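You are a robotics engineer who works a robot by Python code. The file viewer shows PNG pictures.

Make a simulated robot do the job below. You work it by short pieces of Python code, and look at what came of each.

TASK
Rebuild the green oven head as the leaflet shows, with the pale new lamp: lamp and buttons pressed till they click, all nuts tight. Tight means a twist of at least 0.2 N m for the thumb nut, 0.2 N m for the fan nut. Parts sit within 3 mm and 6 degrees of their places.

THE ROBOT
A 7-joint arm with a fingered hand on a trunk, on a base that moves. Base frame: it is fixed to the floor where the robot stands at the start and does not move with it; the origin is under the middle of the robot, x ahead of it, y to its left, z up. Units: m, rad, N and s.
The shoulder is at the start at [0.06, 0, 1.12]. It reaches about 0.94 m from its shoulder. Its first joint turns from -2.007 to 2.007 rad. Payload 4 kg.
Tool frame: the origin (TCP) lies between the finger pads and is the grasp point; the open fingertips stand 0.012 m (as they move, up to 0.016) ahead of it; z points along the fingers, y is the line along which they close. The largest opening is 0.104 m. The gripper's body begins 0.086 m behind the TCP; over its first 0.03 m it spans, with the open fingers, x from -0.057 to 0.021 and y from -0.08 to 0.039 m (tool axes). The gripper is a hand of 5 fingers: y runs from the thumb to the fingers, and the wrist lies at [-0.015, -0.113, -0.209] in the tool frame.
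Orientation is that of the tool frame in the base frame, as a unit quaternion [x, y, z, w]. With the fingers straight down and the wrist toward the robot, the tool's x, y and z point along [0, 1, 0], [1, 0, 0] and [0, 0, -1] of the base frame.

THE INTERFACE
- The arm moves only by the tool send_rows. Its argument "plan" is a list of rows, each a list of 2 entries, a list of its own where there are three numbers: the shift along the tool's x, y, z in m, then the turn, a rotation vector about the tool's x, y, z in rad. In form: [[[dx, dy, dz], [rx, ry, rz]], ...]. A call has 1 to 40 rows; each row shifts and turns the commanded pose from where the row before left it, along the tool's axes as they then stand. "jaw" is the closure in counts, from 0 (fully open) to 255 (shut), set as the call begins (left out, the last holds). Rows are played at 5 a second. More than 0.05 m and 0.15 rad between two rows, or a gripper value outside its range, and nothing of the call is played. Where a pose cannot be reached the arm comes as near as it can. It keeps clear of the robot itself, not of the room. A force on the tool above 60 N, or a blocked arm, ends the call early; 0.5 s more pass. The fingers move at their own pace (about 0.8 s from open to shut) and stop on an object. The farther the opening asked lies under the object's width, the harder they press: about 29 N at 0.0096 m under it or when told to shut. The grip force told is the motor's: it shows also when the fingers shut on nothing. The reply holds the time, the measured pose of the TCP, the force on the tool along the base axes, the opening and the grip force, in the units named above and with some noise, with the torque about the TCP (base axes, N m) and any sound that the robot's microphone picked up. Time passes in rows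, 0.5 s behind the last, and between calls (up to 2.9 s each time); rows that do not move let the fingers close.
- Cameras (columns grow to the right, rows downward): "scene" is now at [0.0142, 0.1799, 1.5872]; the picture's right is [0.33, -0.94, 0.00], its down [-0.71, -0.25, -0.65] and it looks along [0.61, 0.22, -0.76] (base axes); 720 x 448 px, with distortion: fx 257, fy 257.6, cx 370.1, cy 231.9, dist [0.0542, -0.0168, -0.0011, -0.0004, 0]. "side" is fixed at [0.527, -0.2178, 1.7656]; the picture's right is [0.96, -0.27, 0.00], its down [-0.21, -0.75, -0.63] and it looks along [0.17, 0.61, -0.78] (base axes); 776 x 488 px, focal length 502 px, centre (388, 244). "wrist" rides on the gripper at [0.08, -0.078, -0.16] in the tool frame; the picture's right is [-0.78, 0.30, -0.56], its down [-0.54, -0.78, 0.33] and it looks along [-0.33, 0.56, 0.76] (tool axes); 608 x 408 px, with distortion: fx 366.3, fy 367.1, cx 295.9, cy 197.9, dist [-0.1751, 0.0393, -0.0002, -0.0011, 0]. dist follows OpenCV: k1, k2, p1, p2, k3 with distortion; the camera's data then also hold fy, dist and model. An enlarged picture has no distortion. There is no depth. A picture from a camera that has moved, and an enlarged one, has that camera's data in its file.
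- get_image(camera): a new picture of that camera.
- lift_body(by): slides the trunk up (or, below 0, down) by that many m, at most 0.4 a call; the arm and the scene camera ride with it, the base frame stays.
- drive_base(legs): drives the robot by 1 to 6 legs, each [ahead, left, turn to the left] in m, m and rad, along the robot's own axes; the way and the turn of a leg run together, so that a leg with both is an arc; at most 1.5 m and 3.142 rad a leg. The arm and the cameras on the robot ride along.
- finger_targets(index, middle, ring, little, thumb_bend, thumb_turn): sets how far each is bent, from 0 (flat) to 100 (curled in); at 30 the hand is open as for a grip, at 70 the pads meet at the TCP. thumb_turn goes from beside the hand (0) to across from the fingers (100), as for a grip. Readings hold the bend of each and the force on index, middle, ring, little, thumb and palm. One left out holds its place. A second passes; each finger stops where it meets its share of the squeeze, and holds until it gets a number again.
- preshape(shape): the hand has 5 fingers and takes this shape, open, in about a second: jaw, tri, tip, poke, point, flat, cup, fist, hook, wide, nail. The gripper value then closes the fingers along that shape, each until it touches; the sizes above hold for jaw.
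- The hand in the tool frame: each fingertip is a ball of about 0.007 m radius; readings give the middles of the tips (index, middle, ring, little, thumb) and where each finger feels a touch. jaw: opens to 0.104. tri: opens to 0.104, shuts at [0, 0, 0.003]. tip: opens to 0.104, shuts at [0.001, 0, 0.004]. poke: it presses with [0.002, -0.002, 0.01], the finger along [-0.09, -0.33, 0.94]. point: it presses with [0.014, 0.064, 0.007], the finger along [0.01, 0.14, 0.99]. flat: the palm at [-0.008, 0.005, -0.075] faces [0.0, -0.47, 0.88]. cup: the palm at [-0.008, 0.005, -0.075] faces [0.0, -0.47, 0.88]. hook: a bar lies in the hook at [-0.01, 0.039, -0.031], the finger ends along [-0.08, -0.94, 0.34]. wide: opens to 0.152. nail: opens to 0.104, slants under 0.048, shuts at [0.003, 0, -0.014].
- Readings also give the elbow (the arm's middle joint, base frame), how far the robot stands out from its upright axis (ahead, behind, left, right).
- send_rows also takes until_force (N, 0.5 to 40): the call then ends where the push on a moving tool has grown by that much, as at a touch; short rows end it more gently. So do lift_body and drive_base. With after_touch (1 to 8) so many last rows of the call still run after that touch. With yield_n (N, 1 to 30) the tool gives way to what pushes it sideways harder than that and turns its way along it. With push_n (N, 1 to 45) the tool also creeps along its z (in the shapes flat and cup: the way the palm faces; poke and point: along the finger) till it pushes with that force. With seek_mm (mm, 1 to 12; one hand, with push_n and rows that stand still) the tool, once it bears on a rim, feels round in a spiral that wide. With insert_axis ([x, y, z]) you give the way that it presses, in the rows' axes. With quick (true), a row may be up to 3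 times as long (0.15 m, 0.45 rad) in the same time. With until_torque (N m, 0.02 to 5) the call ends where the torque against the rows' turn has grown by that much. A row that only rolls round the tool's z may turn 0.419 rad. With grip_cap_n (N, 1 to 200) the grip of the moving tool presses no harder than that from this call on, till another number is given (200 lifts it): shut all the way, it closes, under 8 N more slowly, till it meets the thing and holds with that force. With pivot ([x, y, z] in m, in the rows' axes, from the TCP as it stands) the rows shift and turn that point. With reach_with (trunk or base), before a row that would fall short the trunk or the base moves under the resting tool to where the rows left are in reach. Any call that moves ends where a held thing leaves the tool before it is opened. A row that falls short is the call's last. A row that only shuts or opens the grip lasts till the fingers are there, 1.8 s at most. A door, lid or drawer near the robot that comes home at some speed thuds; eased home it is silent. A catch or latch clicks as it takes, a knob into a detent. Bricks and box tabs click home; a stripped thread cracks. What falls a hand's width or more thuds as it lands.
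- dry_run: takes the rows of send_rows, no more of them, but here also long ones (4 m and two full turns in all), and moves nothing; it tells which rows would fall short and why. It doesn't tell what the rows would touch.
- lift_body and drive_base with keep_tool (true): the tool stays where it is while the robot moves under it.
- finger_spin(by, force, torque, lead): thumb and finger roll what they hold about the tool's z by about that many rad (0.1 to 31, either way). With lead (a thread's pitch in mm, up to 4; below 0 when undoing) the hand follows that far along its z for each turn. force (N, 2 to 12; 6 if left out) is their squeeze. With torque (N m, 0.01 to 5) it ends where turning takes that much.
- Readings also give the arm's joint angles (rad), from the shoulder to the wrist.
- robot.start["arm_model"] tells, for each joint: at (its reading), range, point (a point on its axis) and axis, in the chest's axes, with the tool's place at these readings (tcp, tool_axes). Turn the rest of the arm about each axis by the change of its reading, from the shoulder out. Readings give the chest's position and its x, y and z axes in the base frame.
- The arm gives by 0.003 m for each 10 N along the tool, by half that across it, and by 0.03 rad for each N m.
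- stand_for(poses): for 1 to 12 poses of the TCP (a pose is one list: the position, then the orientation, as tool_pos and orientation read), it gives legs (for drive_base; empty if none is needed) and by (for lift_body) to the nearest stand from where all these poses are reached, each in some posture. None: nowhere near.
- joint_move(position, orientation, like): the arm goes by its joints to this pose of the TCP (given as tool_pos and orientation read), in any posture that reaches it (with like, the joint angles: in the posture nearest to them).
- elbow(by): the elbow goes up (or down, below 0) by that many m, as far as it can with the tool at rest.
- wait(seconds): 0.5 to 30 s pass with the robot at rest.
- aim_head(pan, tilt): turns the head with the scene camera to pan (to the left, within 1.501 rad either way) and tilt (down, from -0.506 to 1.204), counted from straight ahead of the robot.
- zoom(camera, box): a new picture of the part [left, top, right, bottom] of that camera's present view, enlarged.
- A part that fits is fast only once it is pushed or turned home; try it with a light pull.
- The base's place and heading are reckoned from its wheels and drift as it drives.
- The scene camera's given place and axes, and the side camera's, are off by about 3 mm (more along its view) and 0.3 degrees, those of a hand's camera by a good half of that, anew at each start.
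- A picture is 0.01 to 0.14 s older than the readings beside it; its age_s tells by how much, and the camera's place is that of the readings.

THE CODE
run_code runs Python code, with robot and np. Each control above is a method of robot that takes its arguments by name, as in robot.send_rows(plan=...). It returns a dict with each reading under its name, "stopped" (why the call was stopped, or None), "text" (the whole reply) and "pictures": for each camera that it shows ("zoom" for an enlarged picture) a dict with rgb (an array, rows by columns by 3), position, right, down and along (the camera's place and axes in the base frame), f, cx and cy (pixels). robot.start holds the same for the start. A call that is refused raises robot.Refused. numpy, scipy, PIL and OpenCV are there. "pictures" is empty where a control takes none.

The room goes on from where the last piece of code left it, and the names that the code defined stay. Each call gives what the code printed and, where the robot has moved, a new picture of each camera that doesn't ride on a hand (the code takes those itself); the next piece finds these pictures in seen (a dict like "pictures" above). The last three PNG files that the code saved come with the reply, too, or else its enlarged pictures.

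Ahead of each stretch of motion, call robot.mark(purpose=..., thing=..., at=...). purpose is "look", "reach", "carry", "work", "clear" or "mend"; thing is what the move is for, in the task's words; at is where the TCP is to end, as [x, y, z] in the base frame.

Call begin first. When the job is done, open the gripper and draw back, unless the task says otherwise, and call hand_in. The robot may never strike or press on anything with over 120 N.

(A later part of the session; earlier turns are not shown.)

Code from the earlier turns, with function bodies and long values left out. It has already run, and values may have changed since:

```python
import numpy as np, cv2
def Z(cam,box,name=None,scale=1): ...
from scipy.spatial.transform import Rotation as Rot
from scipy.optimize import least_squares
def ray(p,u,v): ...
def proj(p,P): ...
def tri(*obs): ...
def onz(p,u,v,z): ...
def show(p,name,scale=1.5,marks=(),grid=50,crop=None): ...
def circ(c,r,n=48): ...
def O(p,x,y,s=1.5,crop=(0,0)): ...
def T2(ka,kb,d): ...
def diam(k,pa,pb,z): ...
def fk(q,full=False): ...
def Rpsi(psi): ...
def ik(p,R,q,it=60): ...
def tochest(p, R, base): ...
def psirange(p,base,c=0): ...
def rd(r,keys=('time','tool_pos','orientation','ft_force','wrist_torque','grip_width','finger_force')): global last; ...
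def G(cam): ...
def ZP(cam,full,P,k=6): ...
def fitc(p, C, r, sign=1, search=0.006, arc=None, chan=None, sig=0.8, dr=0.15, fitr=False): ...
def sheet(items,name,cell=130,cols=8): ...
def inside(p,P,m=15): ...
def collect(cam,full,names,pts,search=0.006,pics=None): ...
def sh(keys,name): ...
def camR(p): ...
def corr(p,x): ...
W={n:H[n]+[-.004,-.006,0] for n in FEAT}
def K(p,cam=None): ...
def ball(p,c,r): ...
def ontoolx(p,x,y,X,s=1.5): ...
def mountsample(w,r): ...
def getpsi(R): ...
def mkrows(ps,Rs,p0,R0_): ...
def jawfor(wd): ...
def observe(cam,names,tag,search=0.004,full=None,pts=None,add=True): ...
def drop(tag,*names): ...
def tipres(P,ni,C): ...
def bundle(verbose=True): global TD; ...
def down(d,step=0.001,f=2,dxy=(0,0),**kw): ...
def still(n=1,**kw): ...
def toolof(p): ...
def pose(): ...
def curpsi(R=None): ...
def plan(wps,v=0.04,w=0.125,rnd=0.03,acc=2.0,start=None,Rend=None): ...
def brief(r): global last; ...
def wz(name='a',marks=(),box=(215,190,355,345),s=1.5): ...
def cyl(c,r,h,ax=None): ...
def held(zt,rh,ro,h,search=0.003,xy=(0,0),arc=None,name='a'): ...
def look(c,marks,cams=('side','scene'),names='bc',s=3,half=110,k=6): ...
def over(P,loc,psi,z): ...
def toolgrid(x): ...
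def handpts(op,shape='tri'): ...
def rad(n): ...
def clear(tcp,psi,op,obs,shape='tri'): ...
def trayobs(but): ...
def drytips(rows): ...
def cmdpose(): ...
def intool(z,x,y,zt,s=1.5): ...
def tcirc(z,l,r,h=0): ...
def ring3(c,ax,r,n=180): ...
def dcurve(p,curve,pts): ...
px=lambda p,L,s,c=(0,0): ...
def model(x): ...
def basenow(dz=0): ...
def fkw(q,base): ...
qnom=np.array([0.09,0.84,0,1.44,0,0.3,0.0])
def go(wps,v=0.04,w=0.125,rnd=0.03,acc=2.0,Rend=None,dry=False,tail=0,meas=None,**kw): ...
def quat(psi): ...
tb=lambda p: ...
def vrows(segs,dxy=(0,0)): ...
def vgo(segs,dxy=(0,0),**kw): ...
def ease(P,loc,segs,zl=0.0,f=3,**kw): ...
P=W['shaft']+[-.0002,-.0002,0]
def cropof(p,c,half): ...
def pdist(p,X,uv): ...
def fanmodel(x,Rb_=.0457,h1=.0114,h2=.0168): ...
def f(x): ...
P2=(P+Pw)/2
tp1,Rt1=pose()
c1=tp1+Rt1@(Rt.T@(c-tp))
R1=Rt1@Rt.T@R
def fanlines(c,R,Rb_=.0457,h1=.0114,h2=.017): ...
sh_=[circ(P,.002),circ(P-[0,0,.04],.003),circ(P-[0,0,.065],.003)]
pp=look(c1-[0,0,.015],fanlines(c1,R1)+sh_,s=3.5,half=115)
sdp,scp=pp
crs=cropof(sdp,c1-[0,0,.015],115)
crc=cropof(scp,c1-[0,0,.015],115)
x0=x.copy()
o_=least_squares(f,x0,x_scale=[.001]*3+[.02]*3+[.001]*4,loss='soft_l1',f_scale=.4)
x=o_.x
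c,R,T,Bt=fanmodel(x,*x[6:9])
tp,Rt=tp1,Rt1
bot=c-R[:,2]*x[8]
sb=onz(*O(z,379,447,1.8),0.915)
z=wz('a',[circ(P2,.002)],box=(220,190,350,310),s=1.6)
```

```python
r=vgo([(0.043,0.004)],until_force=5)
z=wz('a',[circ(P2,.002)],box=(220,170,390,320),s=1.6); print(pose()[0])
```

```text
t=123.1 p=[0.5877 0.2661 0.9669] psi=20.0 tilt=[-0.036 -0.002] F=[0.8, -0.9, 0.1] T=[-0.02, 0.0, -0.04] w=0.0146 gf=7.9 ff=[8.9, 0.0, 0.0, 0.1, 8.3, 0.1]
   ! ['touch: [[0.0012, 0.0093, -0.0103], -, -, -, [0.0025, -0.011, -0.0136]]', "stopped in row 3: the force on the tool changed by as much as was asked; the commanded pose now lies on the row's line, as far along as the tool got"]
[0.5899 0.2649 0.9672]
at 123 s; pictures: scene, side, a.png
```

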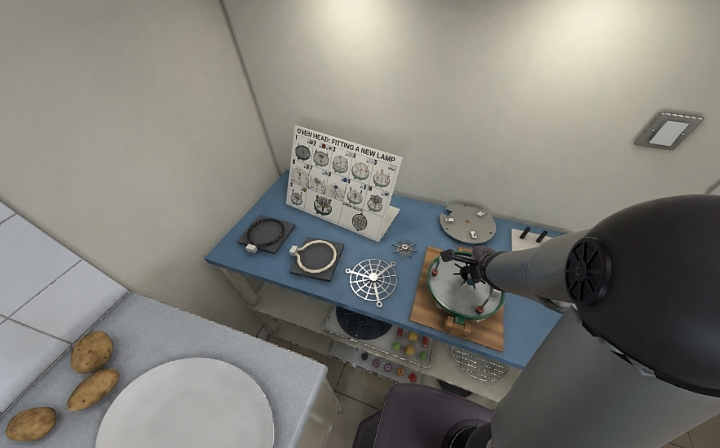

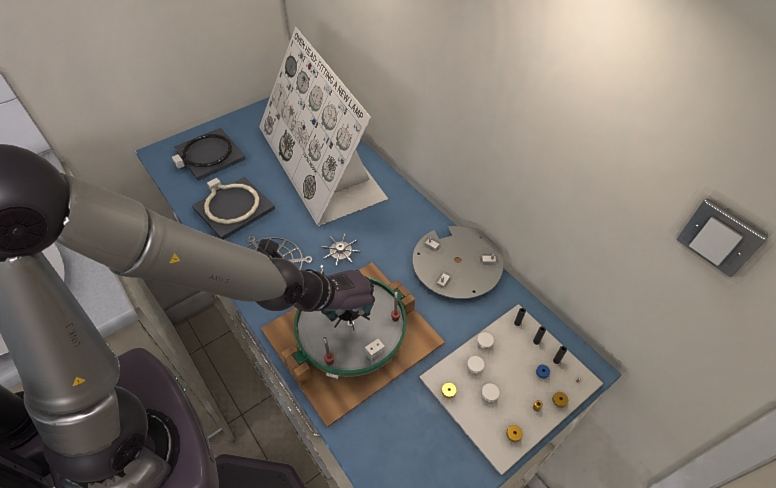

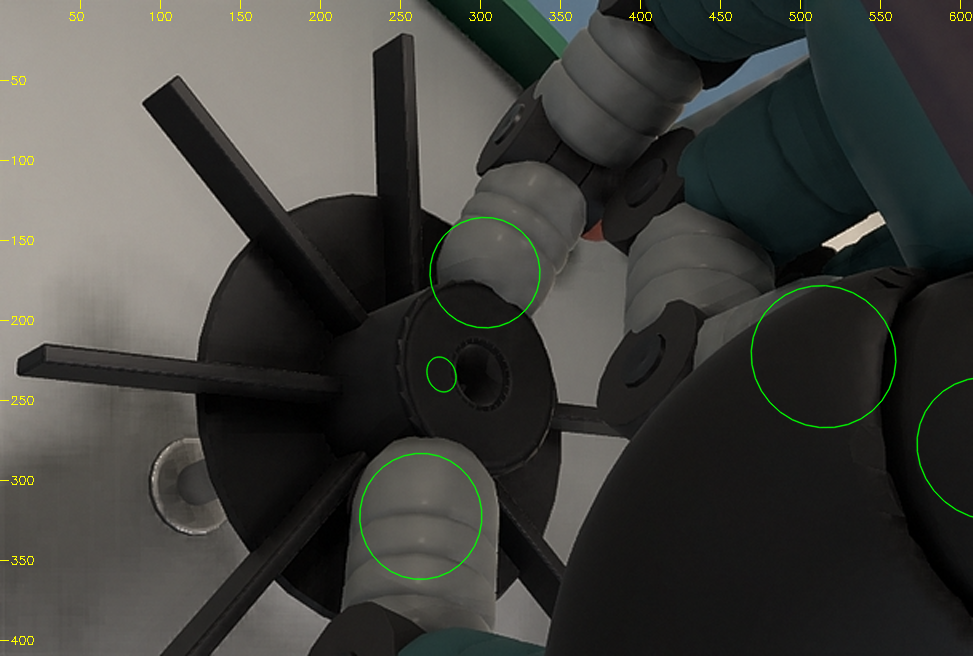

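```python
pc,Rc=cmdpose(); pm,Rm=pose()
S=pc+Rm@np.array([0.003,-0.0014,-0.01])
ps=[];Rs=[]
for k in range(1,9):
    Q=Rot.from_euler('z',np.radians(24)*k/8).as_matrix(); ps.append(S+Q@(pc-S)-[0,0,0.0015*max(k-1,0)]); Rs.append(Q@Rc)
rows=mkrows(ps,Rs,pc,Rc); t=robot.dry_run(plan=rows)['text']; print(t[:80])
if t.startswith('every'):
    r=brief(robot.send_rows(plan=rows,until_force=5)); print(r['joint angles'])
z=wz('a',[circ(P2,.002)],box=(220,170,390,320),s=1.6); print(pose()[0])
```

```text
every row is in reach
fingertips at the last pose, as now bent (base frame): [[0
t=125.9 p=[0.5889 0.2666 0.9567] psi=43.9 tilt=[-0.034 -0.003] F=[3.0, 0.2, -1.0] T=[0.0, 0.0, 0.0] w=0.0145 gf=7.9 ff=[9.4, 0.0, 0.0, 0.1, 6.8, 0.0]
   ! ['touch: [[0.0009, 0.0088, -0.0102], -, -, -, [0.0017, -0.0111, -0.0129]]']
[0.768, 0.421, 0.796, 2.241, -0.981, -0.024, 0.464]
[0.5909 0.268  0.957 ]
at 126 s; pictures: scene, side, a.png
```

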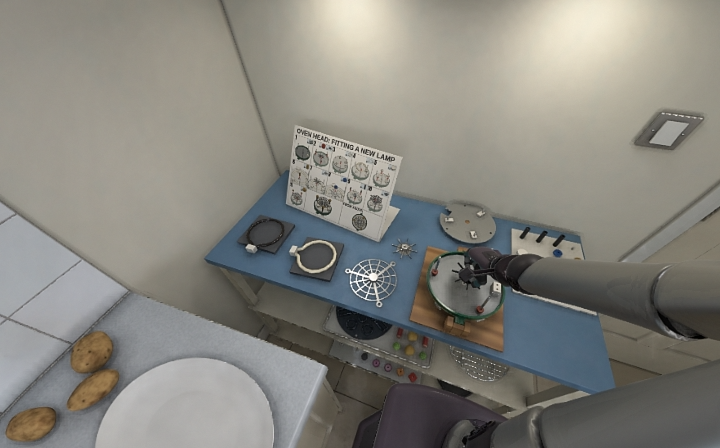

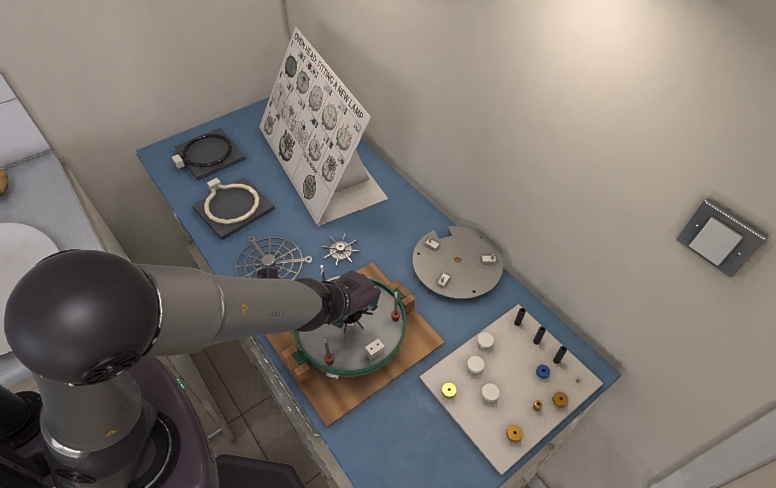

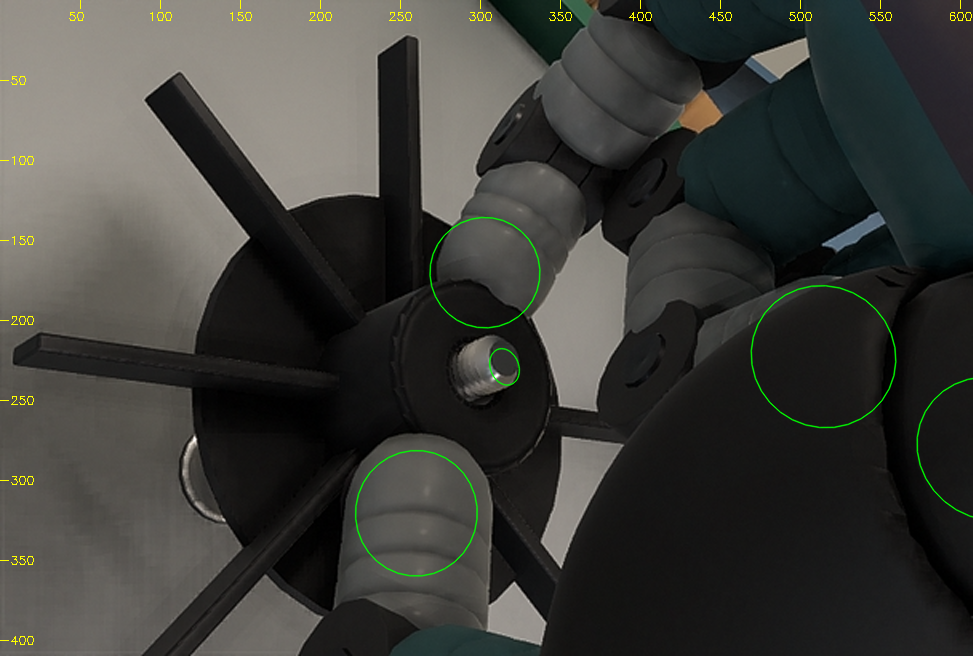

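```python
r=vgo([(0.033,0.004)],dxy=(0.0006,0),until_force=5)
tp,Rt=pose(); print(tp)
if tp[2]<0.95:
    robot.mark(purpose='clear',thing='black fan',at=[0.59,0.268,1.03])
    r=still(1,jaw=jawfor(0.034))
    r=go([[tp[0]+.001,tp[1]-.001,1.03,43.9]],v=0.03)
z=wz('a',[circ(P2,.002)],box=(100,170,390,400),s=1.6); print(pose()[0])
```

```text
t=128.3 p=[0.5908 0.2679 0.9232] psi=43.9 tilt=[-0.034 -0.003] F=[1.4, 0.4, 0.8] T=[0.01, 0.0, 0.01] w=0.0145 gf=7.9 ff=[9.0, 0.0, 0.0, 0.1, 7.8, 0.1]
   ! ['touch: [[0.0013, 0.0086, -0.0104], -, -, -, [0.0013, -0.011, -0.013]]']
[0.5907 0.2677 0.9238]
t=129.7 p=[0.5903 0.2677 0.9231] psi=43.9 tilt=[-0.034 -0.003] F=[-0.5, 0.5, -0.3] T=[0.03, 0.0, -0.01] w=0.0345 gf=0.1 ff=[0.0, 0.0, 0.1, 0.1, 0.1, 0.1]
   ! ['mean force: [0.61, 0.29, 0.11]']
t=131.5 p=[0.5903 0.2652 1.0298] psi=43.9 tilt=[-0.003 -0.003] F=[-0.3, 0.7, 1.1] T=[0.01, 0.02, 0.05] w=0.0344 gf=0.1 ff=[0.0, 0.0, 0.0, 0.0, 0.0, 0.0]
   q [1.274, 0.527, 1.459, 2.154, -0.829, 0.38, 0.283]
[0.5923 0.2664 1.0298]
at 131 s; pictures: scene, side, a.png
```

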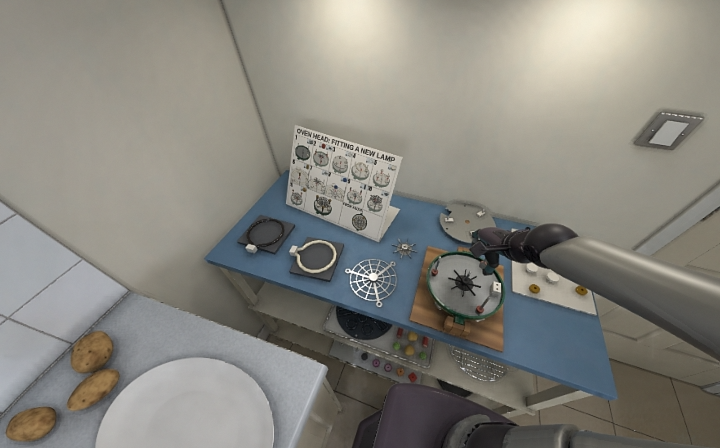

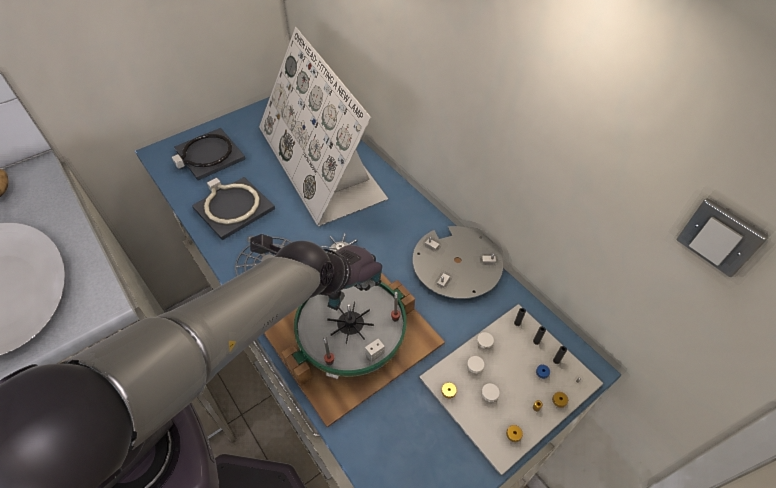

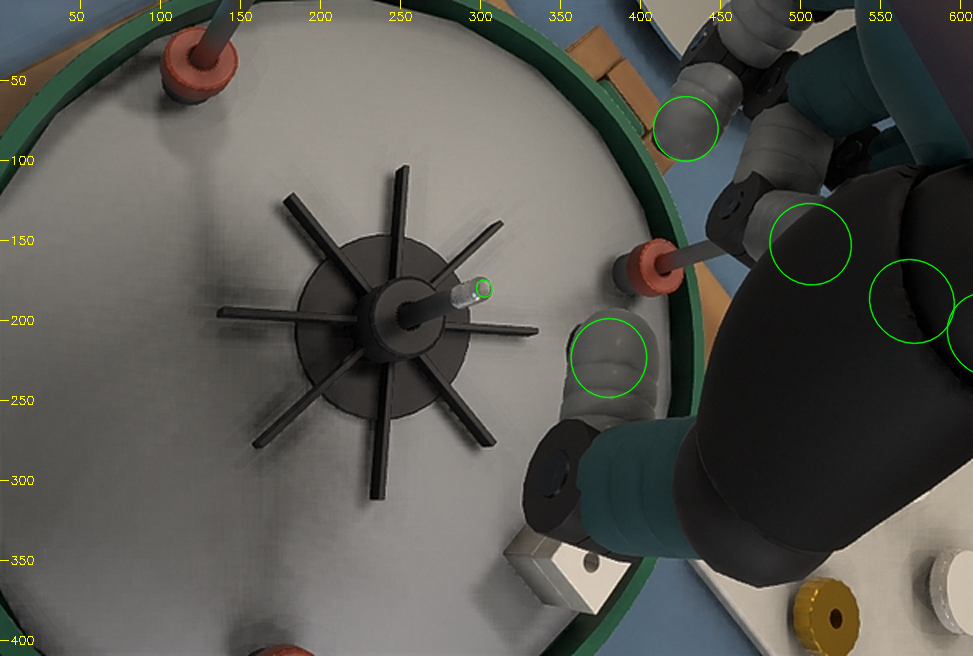

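```python
o=observe('side',['postF','postN','h1','h2','pc','ph1','ph2','ph3'],'chk',0.0012,add=False)
pp=look(W['pp2']-[0,0,.015],[],s=6,half=65); S2c=W['pp2']-[0,0,.015]
a=K(ZP('scene',K(G('scene'),'scene'),W['shaft']-[0,0,.05])); C=W['shaft']
show(a,'a',1.6,marks=[circ([C[0],C[1],0.932],.0105),circ([C[0],C[1],0.9155],.0255)]+[circ([*W[n][:2],0.932],.009) for n in('postL','postF','postN')])
```

```text
postF [-0.19 -0.09] 2.0 6.1 | postN [-1.3  -0.92] 2.08 3.0 | h1 [-0.27 -0.25] 2.48 9.4 | h2 [-0.26 -0.24] 2.52 8.6 | pc [-0.14  0.06] 8.4 6.1 | ph1 [-0.08  0.13] 3.82 7.3 | ph2 [-0.03  0.03] 3.83 7.4 | ph3 [0.1  0.09] 3.88 4.3 |
at 131 s; pictures: b.png, c.png, a.png
```

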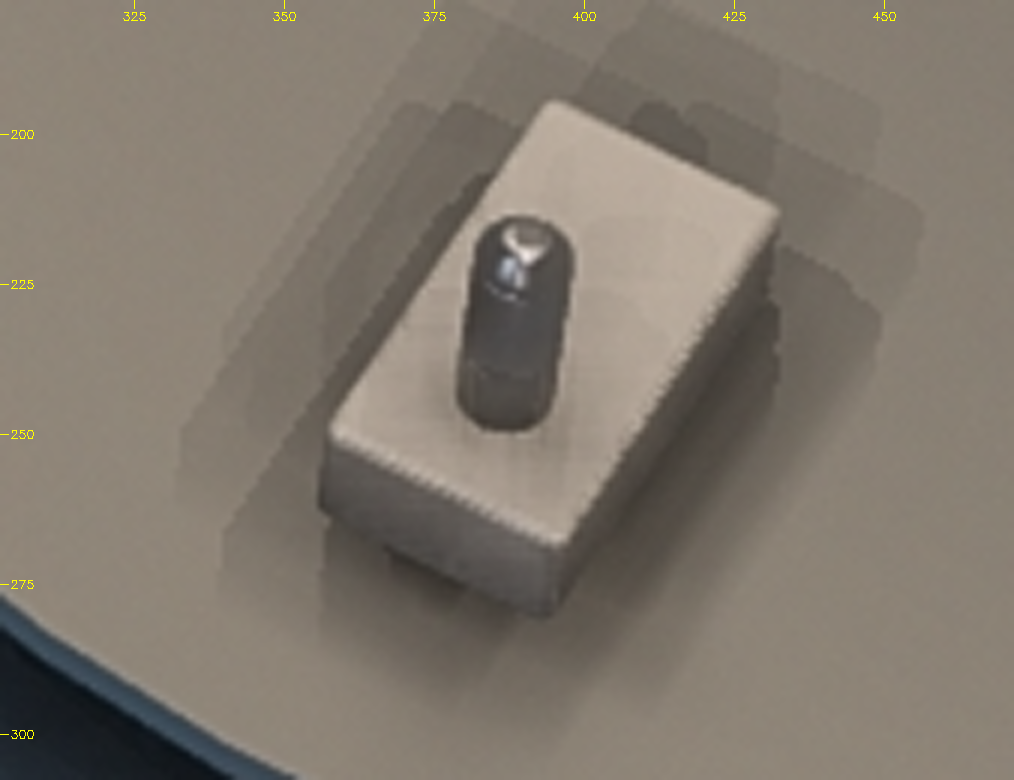

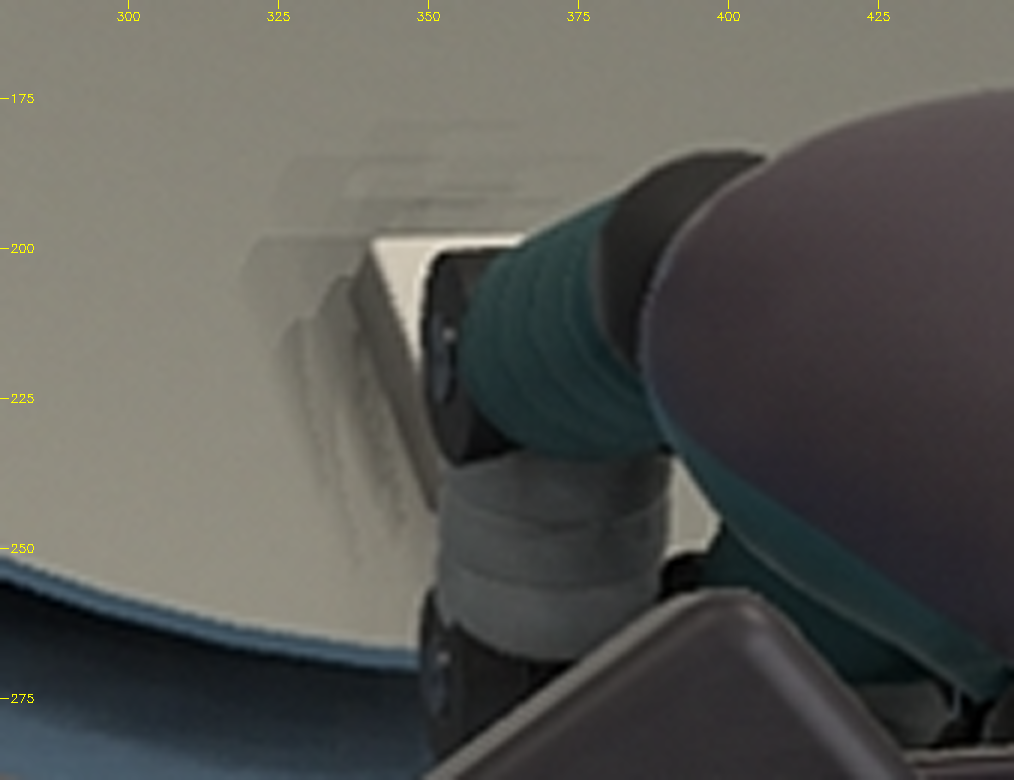

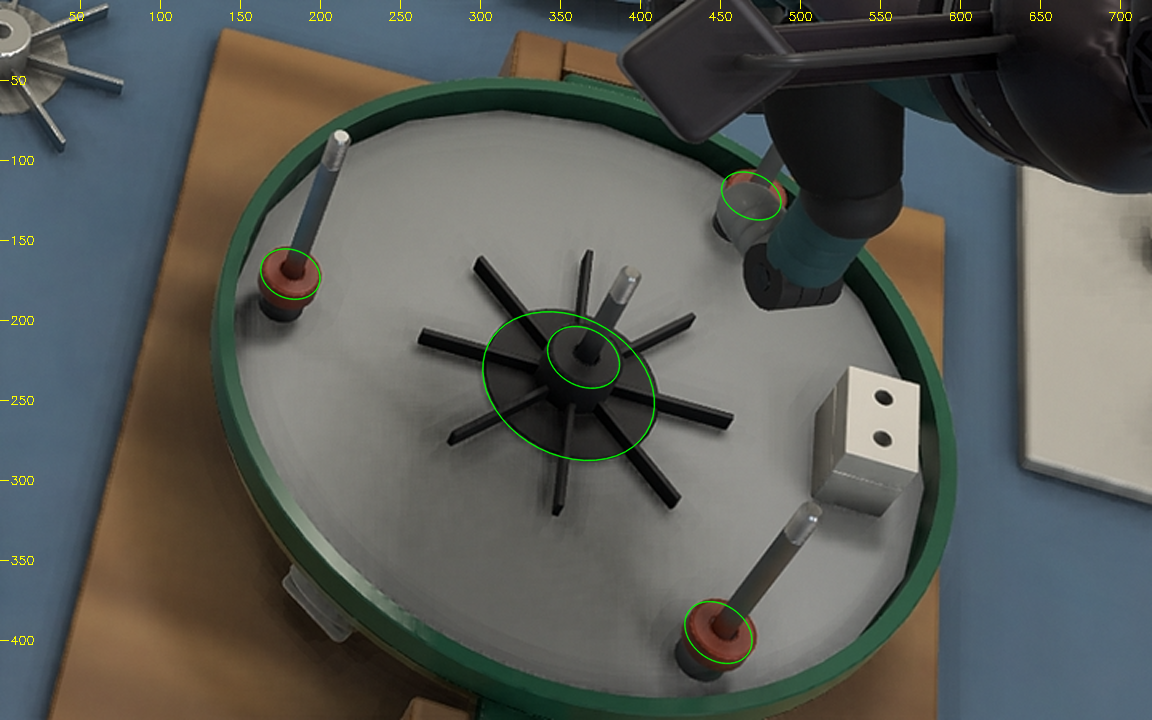

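```python
sp=pp[0]; cr=cropof(sp,S2c,65); zp=W['pc'][2]; print('plate top',zp)
b0=onz(*O(sp,553,617,6,cr),zp); o_,d_=ray(*O(sp,562,545,6,cr)); 
t=np.dot((b0-o_)[:2],d_[:2])/np.dot(d_[:2],d_[:2]); top=o_+t*d_; print(b0,top,top[2]-zp)
hs=top[2]-zp
cs=[onz(*O(sp,x,y,6,cr),zp+hs) for x,y in[(553,98),(781,210),(563,547),(328,430)]]
PC=W['pc']; a2=np.arctan2(*(np.mean(cs,0)-PC)[1::-1]); print(np.degrees(a2))
u=np.array([np.cos(a2),np.sin(a2),0]); v=np.cross([0,0,1],u)
for q in cs: print(((q-PC)@u).round(4),((q-PC)@v).round(4))
S2=np.mean(cs,0); print(S2)
angs=lambda ns,C:[np.degrees(np.arctan2(*(W[n]-C)[1::-1])) for n in ns]
print(angs(['ph1','ph2','ph3'],PC),angs(['postF','postL','postN'],np.mean([W[n] for n in['postF','postL','postN']],0)))
HC=np.mean([W[n] for n in['postF','postL','postN']],0); print(HC,W['shaft'])
b=basenow(); q=np.array(last['joint angles'])
q,e=ik(*tochest([S2[0],S2[1],0.875],Rpsi(43),b),qnom,300); print(q,e)
for dpsi,rot in((-161.3,'cw'),(198.7,'ccw')):
    qq=q.copy(); af=a2+np.radians(dpsi); Sf=HC+0.069*np.array([np.cos(af),np.sin(af),0])
    for t in np.linspace(0,1,17):
        p=S2*(1-t)+Sf*t; p[2]=1.04; qq,e=ik(*tochest(p,Rpsi(43+dpsi*t),b),qq,100)
    print(rot,Sf,qq.round(2),e)
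```

```text
plate top 0.8799435957866855
[0.8005 0.3194 0.8799] [0.8004 0.3194 0.8875] 0.007552707435340755
-137.94465263527024
0.0536 -0.0078
0.0536 0.0076
0.082 0.008
0.082 -0.0078
[0.8056 0.3347 0.8875]
[np.float64(152.28880453023405), np.float64(-87.74114262501952), np.float64(32.392743757614745)] [np.float64(-8.990482277602451), np.float64(110.99886929187299), np.float64(-128.9532226767318)]
[0.5876 0.2692 1.0062] [0.5876 0.2692 0.9801]
[ 0.3228  0.9868  0.4344  1.3996 -0.1219  0.2348 -0.4608] 0.00010054226104353945
cw [0.6213 0.3294 1.0062] [-0.73  0.86 -0.75  1.2   0.15  1.78  2.44] 1.0304143116687951e-05
ccw [0.6213 0.3294 1.0062] [ 0.26  1.    1.14  1.27 -0.83  2.01 -3.  ] 0.01658379526506793
at 131 s; pictures: none, as the robot has not moved
```

```python
robot.mark(purpose='reach',thing='reflector plate',at=[0.808,0.333,0.873])
g=over(S2,(0.003,-0.0012),41,0.915)
r=go([[0.72,0.30,1.035,42],[g[0],g[1],0.99,41],g],rnd=0.05,jaw=jawfor(0.038)); print(r['fingertips'])
o=observe('wrist',['pc','ph1'],'w7',0.003)
tp,Rt=pose()
sad=[np.array(cs+[cs[0]])]
z=wz('a',sad,box=(170,130,400,370),s=1.6)
pp=look(tp+[0,0,.02],[],s=1.6,half=220)
```

```text
t=133.9 p=[0.8102 0.3324 0.9146] psi=41.0 tilt=[ 0.001 -0.003] F=[0.3, 0.8, 0.1] T=[0.0, 0.03, -0.04] w=0.0378 gf=0.1 ff=[0.1, 0.0, 0.1, 0.0, 0.0, 0.1]
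   q [0.579, 1.075, 0.899, 1.408, -1.066, 0.45, 0.255]
[[0.0025, 0.0262, -0.0141], [-0.0088, -0.0039, -0.0472], [-0.0247, -0.0074, -0.055], [-0.036, -0.0086, -0.0614], [0.0016, -0.0263, -0.0152]]
pc [ 0.2  -1.19] 8.48 6.5 | ph1 [-0.07 -1.11] 3.97 6.5 |
at 134 s; pictures: scene, side, a.png, b.png, c.png
```

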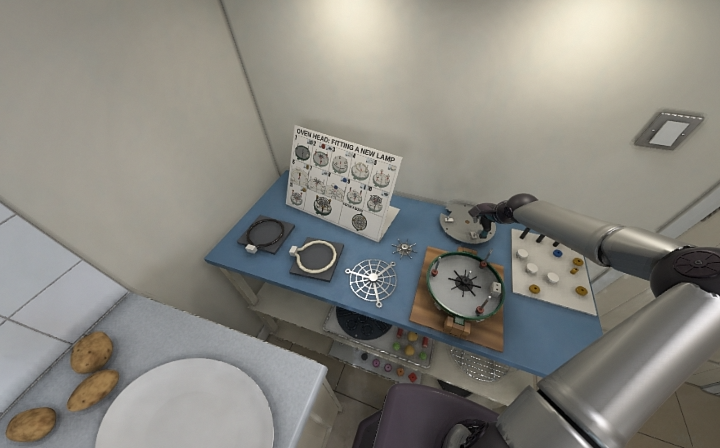

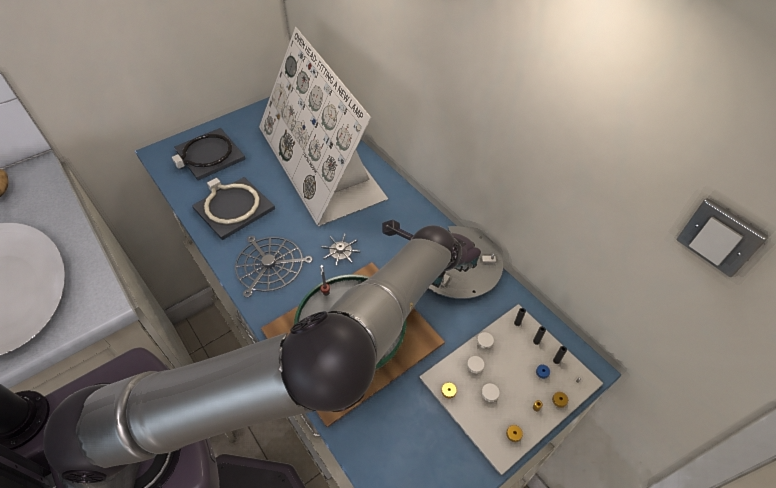

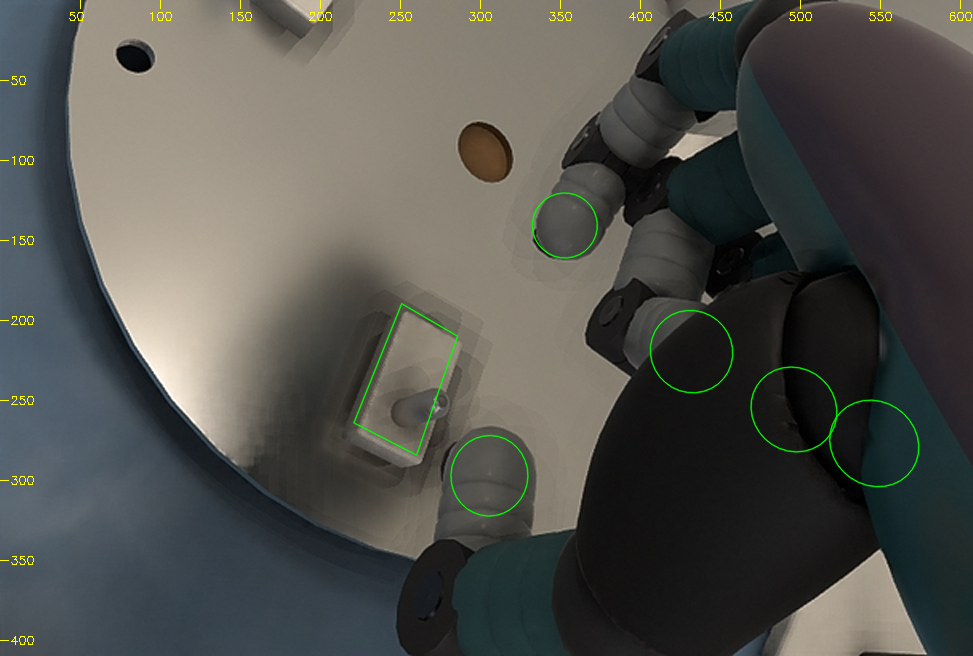

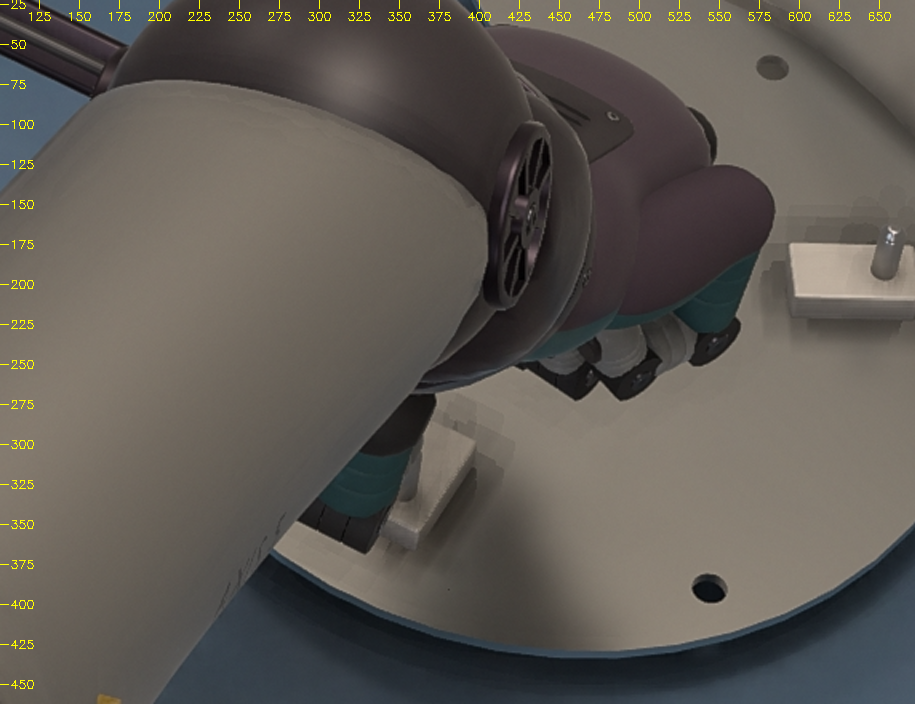

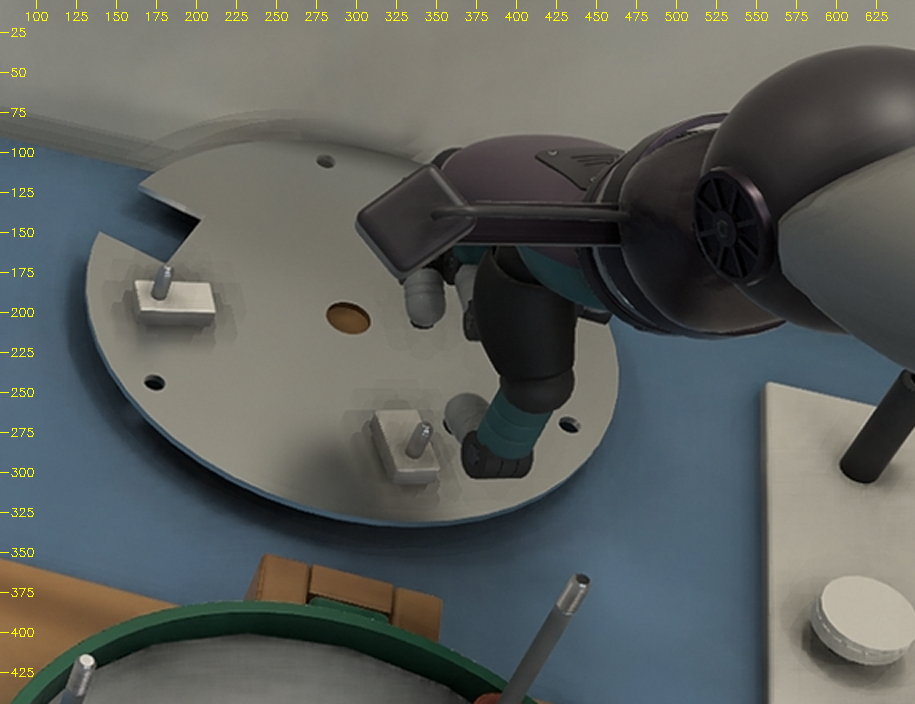

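```python
S2w=S2+[0.0001,-0.0011,0]
g=over(S2w,(0.0028,-0.001),41,0.8712); tp,Rt=pose()
r=vgo([(tp[2]-0.877,0.006),(0.003,0.0015)],dxy=np.array(g[:2])-tp[:2],until_force=2.5)
tp,Rt=pose(); print(tp,Rt.T@(S2w-tp))
z=wz('a',[s_+[0.0001,-0.0011,0] for s_ in sad],box=(210,150,380,340),s=1.6)
```

```text
t=136.2 p=[0.8071 0.3344 0.8744] psi=41.0 tilt=[ 0.001 -0.003] F=[-0.7, 0.6, -0.8] T=[0.0, 0.03, 0.03] w=0.0378 gf=0.1 ff=[0.0, 0.0, 0.0, 0.0, 0.0, 0.1]
[0.8078 0.3342 0.8748] [ 0.0009 -0.002  -0.0127]
at 136 s; pictures: scene, side, a.png
```

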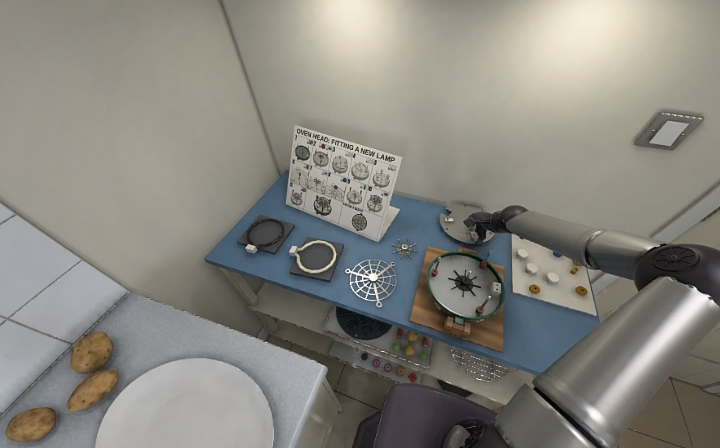

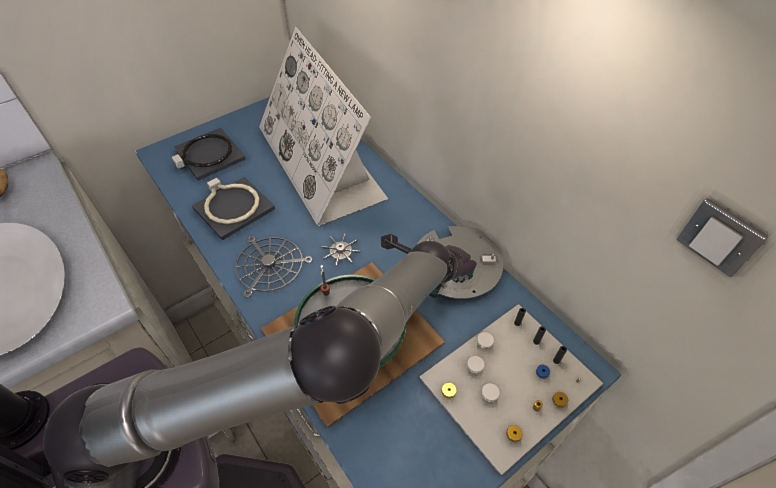

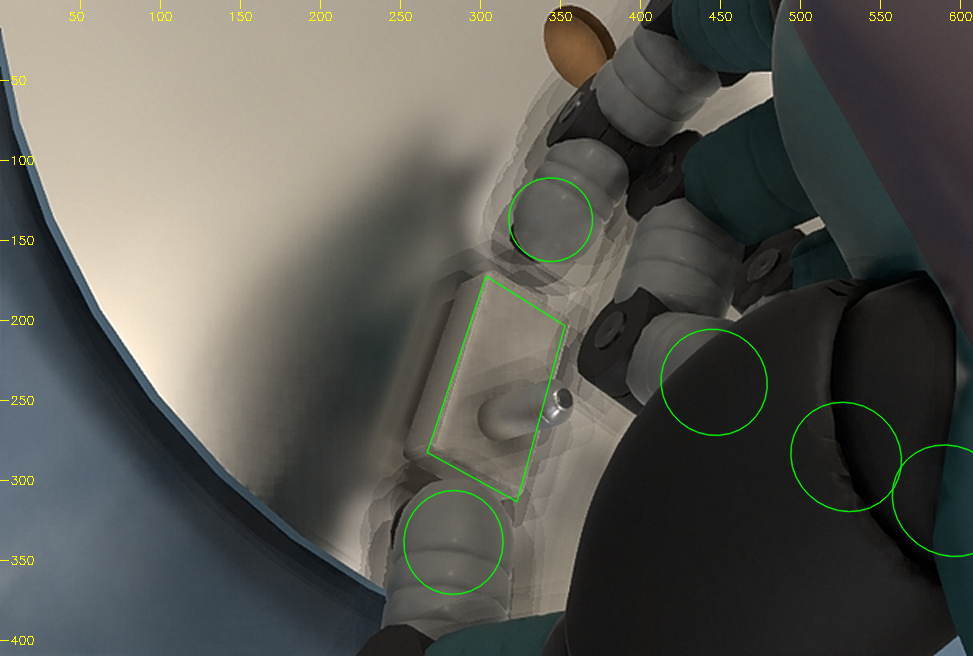

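```python
d=Rt@np.array([-0.0022,-0.0006,0])
r=vgo([(0.0042,0.0007)],dxy=d[:2],until_force=2)
tp,Rt=pose(); print(tp,Rt.T@(S2w-tp))
z=wz('a',[s_+[0.0001,-0.0011,0] for s_ in sad],box=(210,150,380,340),s=1.6)
o=observe('side',['ph2','ph3'],'chk',0.002,add=False)
```

```text
t=138.1 p=[0.8075 0.332  0.8716] psi=41.0 tilt=[ 0.001 -0.003] F=[-0.7, 0.2, 0.4] T=[0.02, -0.01, 0.02] w=0.0378 gf=0.1 ff=[0.6, 0.0, 0.0, 0.0, 0.1, 0.1]
   ! ['touch: [[0.005, 0.0226, -0.0062], -, -, -, -]', "stopped in row 6: the force on the tool changed by as much as was asked; the commanded pose now lies on the row's line, as far along as the tool got"]
[0.8085 0.3326 0.8719] [ 0.0026 -0.0014 -0.0156]
ph2 [0.01 0.02] 3.81 7.7 | ph3 [0.09 0.13] 3.88 4.1 |
at 138 s; pictures: scene, side, a.png, obs_side.png
```

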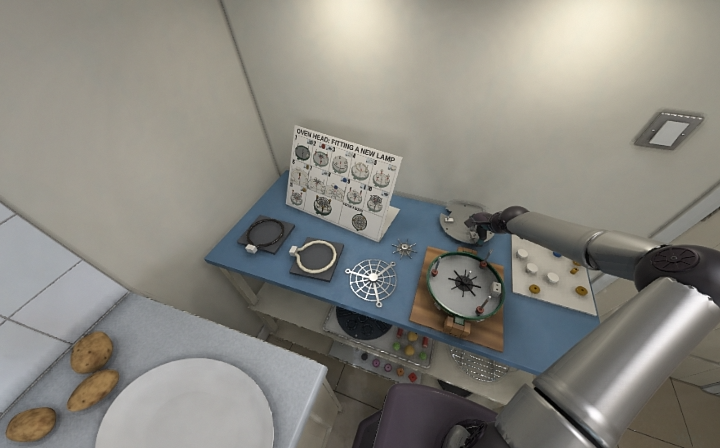

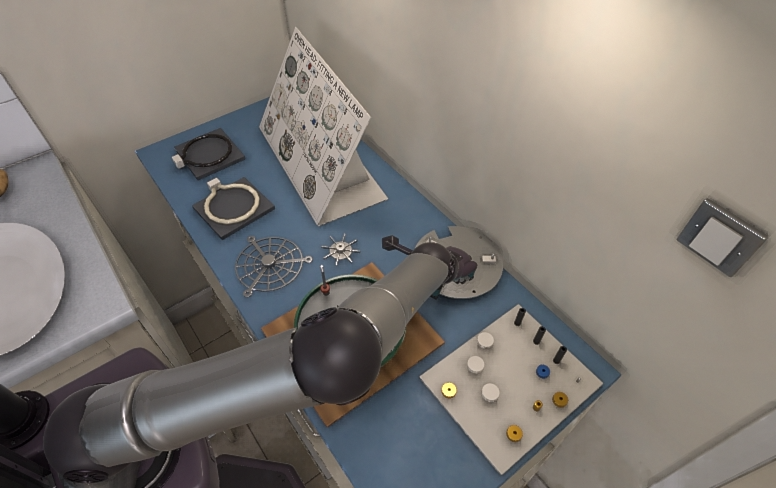

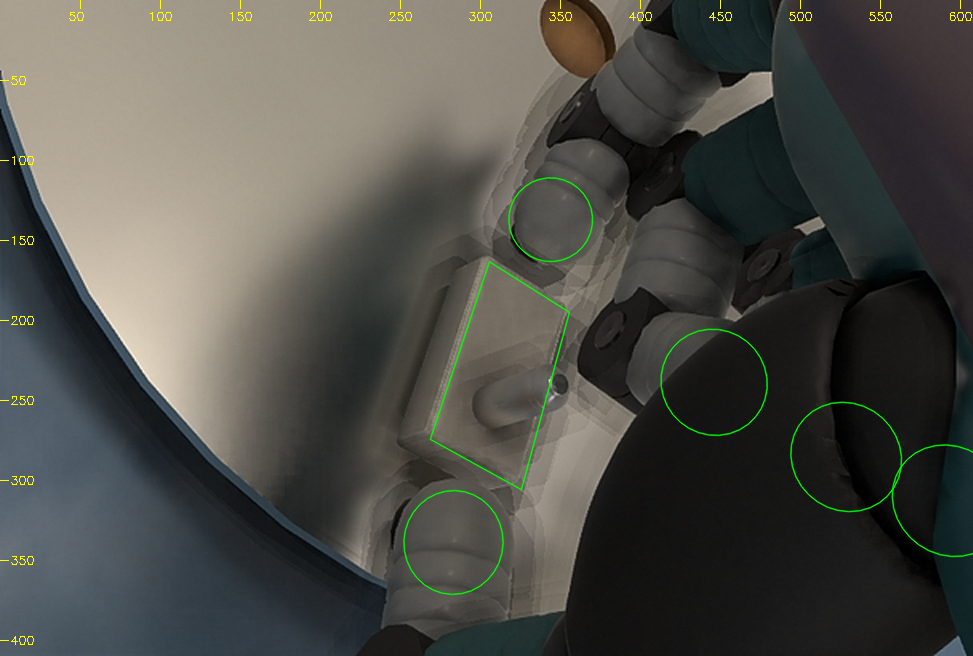

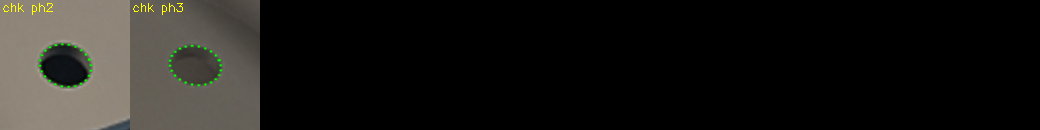

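```python
r=vgo([(0.001,0.0005)],jaw=255,grip_cap_n=20); print(r['fingertips'])
r=still(1); print(r['fingertips'])
z=wz('a',[s_+[0.0001,-0.0011,0] for s_ in sad],box=(210,150,380,340),s=1.6)
o=observe('side',['ph2','ph3'],'chk',0.004,add=False)
```

```text
t=139.6 p=[0.8072 0.3317 0.8715] psi=41.0 tilt=[-0.002 -0.004] F=[-0.7, -0.7, 3.2] T=[0.0, -0.01, -0.02] w=0.0237 gf=20.0 ff=[16.8, 0.0, 0.0, 0.0, 17.4, 0.1]
   ! ['touch: [[0.0003, 0.0128, -0.0102], -, -, -, [0.0005, -0.0159, -0.0096]]']
[[0.0032, 0.0181, -0.0137], [-0.0082, -0.0036, -0.0535], [-0.0242, -0.0075, -0.0605], [-0.0349, -0.0077, -0.0661], [0.0028, -0.0215, -0.0152]]
t=139.9 p=[0.8071 0.3318 0.8716] psi=41.0 tilt=[ 0.    -0.004] F=[-0.4, -0.3, 2.7] T=[-0.01, 0.03, 0.01] w=0.0235 gf=20.0 ff=[17.7, 0.0, 0.0, 0.0, 18.1, 0.0]
   ! ['mean force: [-0.39, -0.27, 3.11]', 'touch: [[-0.0006, 0.014, -0.0094], -, -, -, [-0.0001, -0.0147, -0.0101]]']
[[0.0032, 0.0181, -0.0137], [-0.0077, -0.0034, -0.0562], [-0.0251, -0.0072, -0.0628], [-0.036, -0.007, -0.0693], [0.0028, -0.0215, -0.0152]]
ph2 [-1.55 -0.44] 3.82 7.7 | ph3 [ 0.89 -1.49] 3.87 4.1 |
at 140 s; pictures: scene, side, a.png, obs_side.png
```

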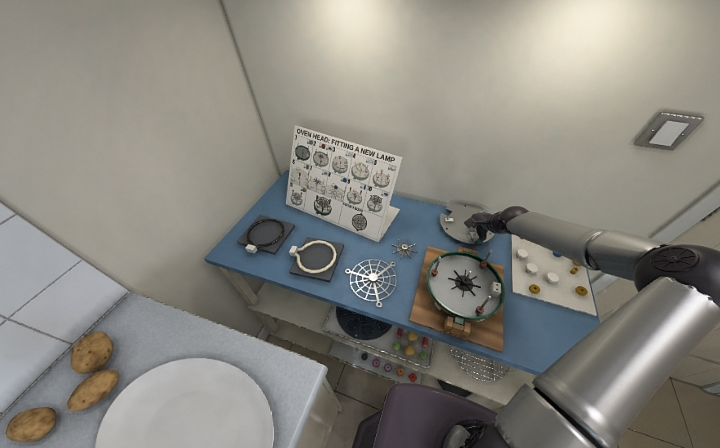

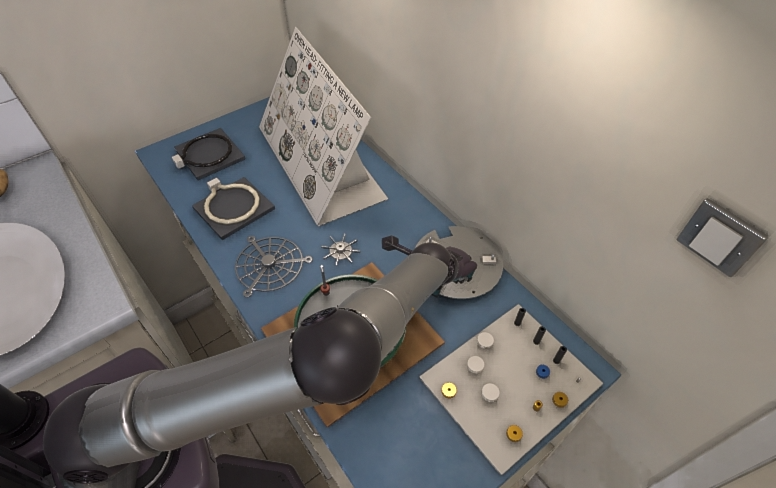

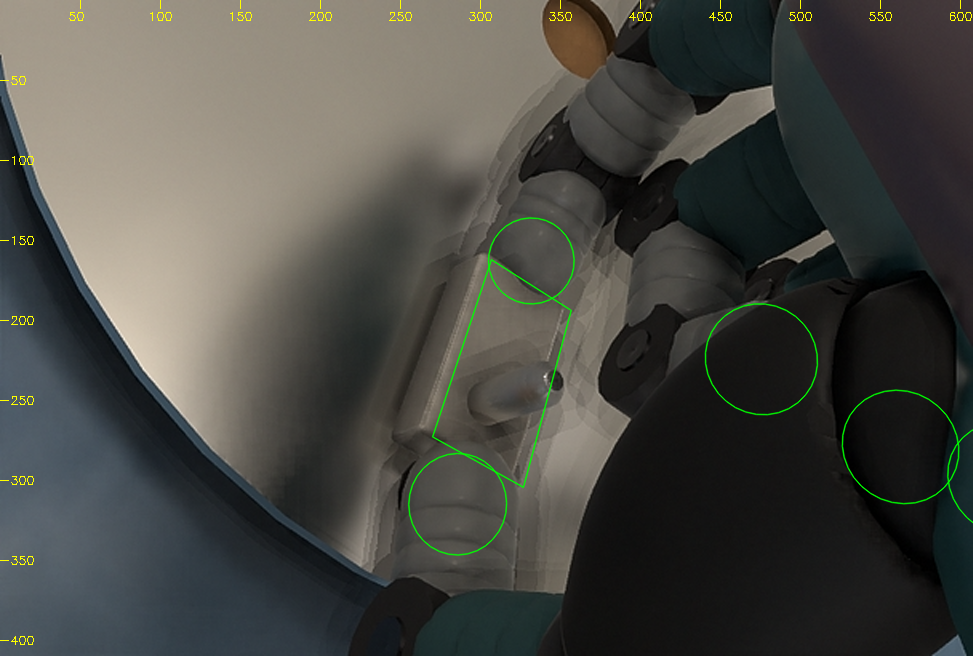

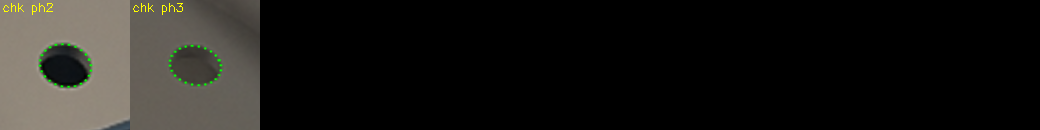

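```python
robot.mark(purpose='carry',thing='reflector plate',at=[0.621,0.329,0.926])
tpG,RtG=pose()
r=vgo([(-0.012,0.004)]); print(r['fingertips'])
# plate model: origin centre of top face, x toward the notch
def pol(r,a,z=0): return np.array([r*np.cos(np.radians(a)),r*np.sin(np.radians(a)),z])
PM={'pc':(pol(0,0),.0084),'ph1':(pol(.088,60),.00383),'ph2':(pol(.088,180),.00383),'ph3':(pol(.088,-60),.00383)}
Rp0=Rot.from_euler('z',np.radians(92.3-1.0)).as_matrix(); cp0=W['pc']+[-.0001,-.0007,0]
PLT=(RtG.T@(cp0-tpG),RtG.T@Rp0)
def platelines(c,R):
    return [c+circ(v[0],v[1])@R.T for v in PM.values()]+[c+circ([0,0,0],.1,96)@R.T]
tp,Rt=pose(); cp=tp+Rt@PLT[0]; Rp=Rt@PLT[1]
for cam,n in(('side','a'),('scene','b')):
    p=K(ZP(cam,K(G(cam),cam),cp,5)); show(p,n,1.5,marks=platelines(cp,Rp))
p=K(G('wrist'),'wrist'); show(p,'c',1.7,marks=platelines(cp,Rp))
```

```text
t=141.3 p=[0.8057 0.3304 0.8817] psi=40.9 tilt=[ 0.004 -0.002] F=[-0.2, -0.3, -2.5] T=[-0.09, 0.1, 0.0] w=0.0224 gf=19.7 ff=[16.9, 0.0, 0.0, 0.0, 18.5, 0.0]
   ! ['touch: [[0.003, 0.0149, -0.0102], -, -, -, [0.0007, -0.0152, -0.009]]']
[[0.0047, 0.0195, -0.0131], [-0.0082, -0.003, -0.0581], [-0.0251, -0.0053, -0.0648], [-0.0374, -0.0052, -0.0703], [0.002, -0.0193, -0.0151]]
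at 141 s; pictures: scene, side, a.png, b.png, c.png
```

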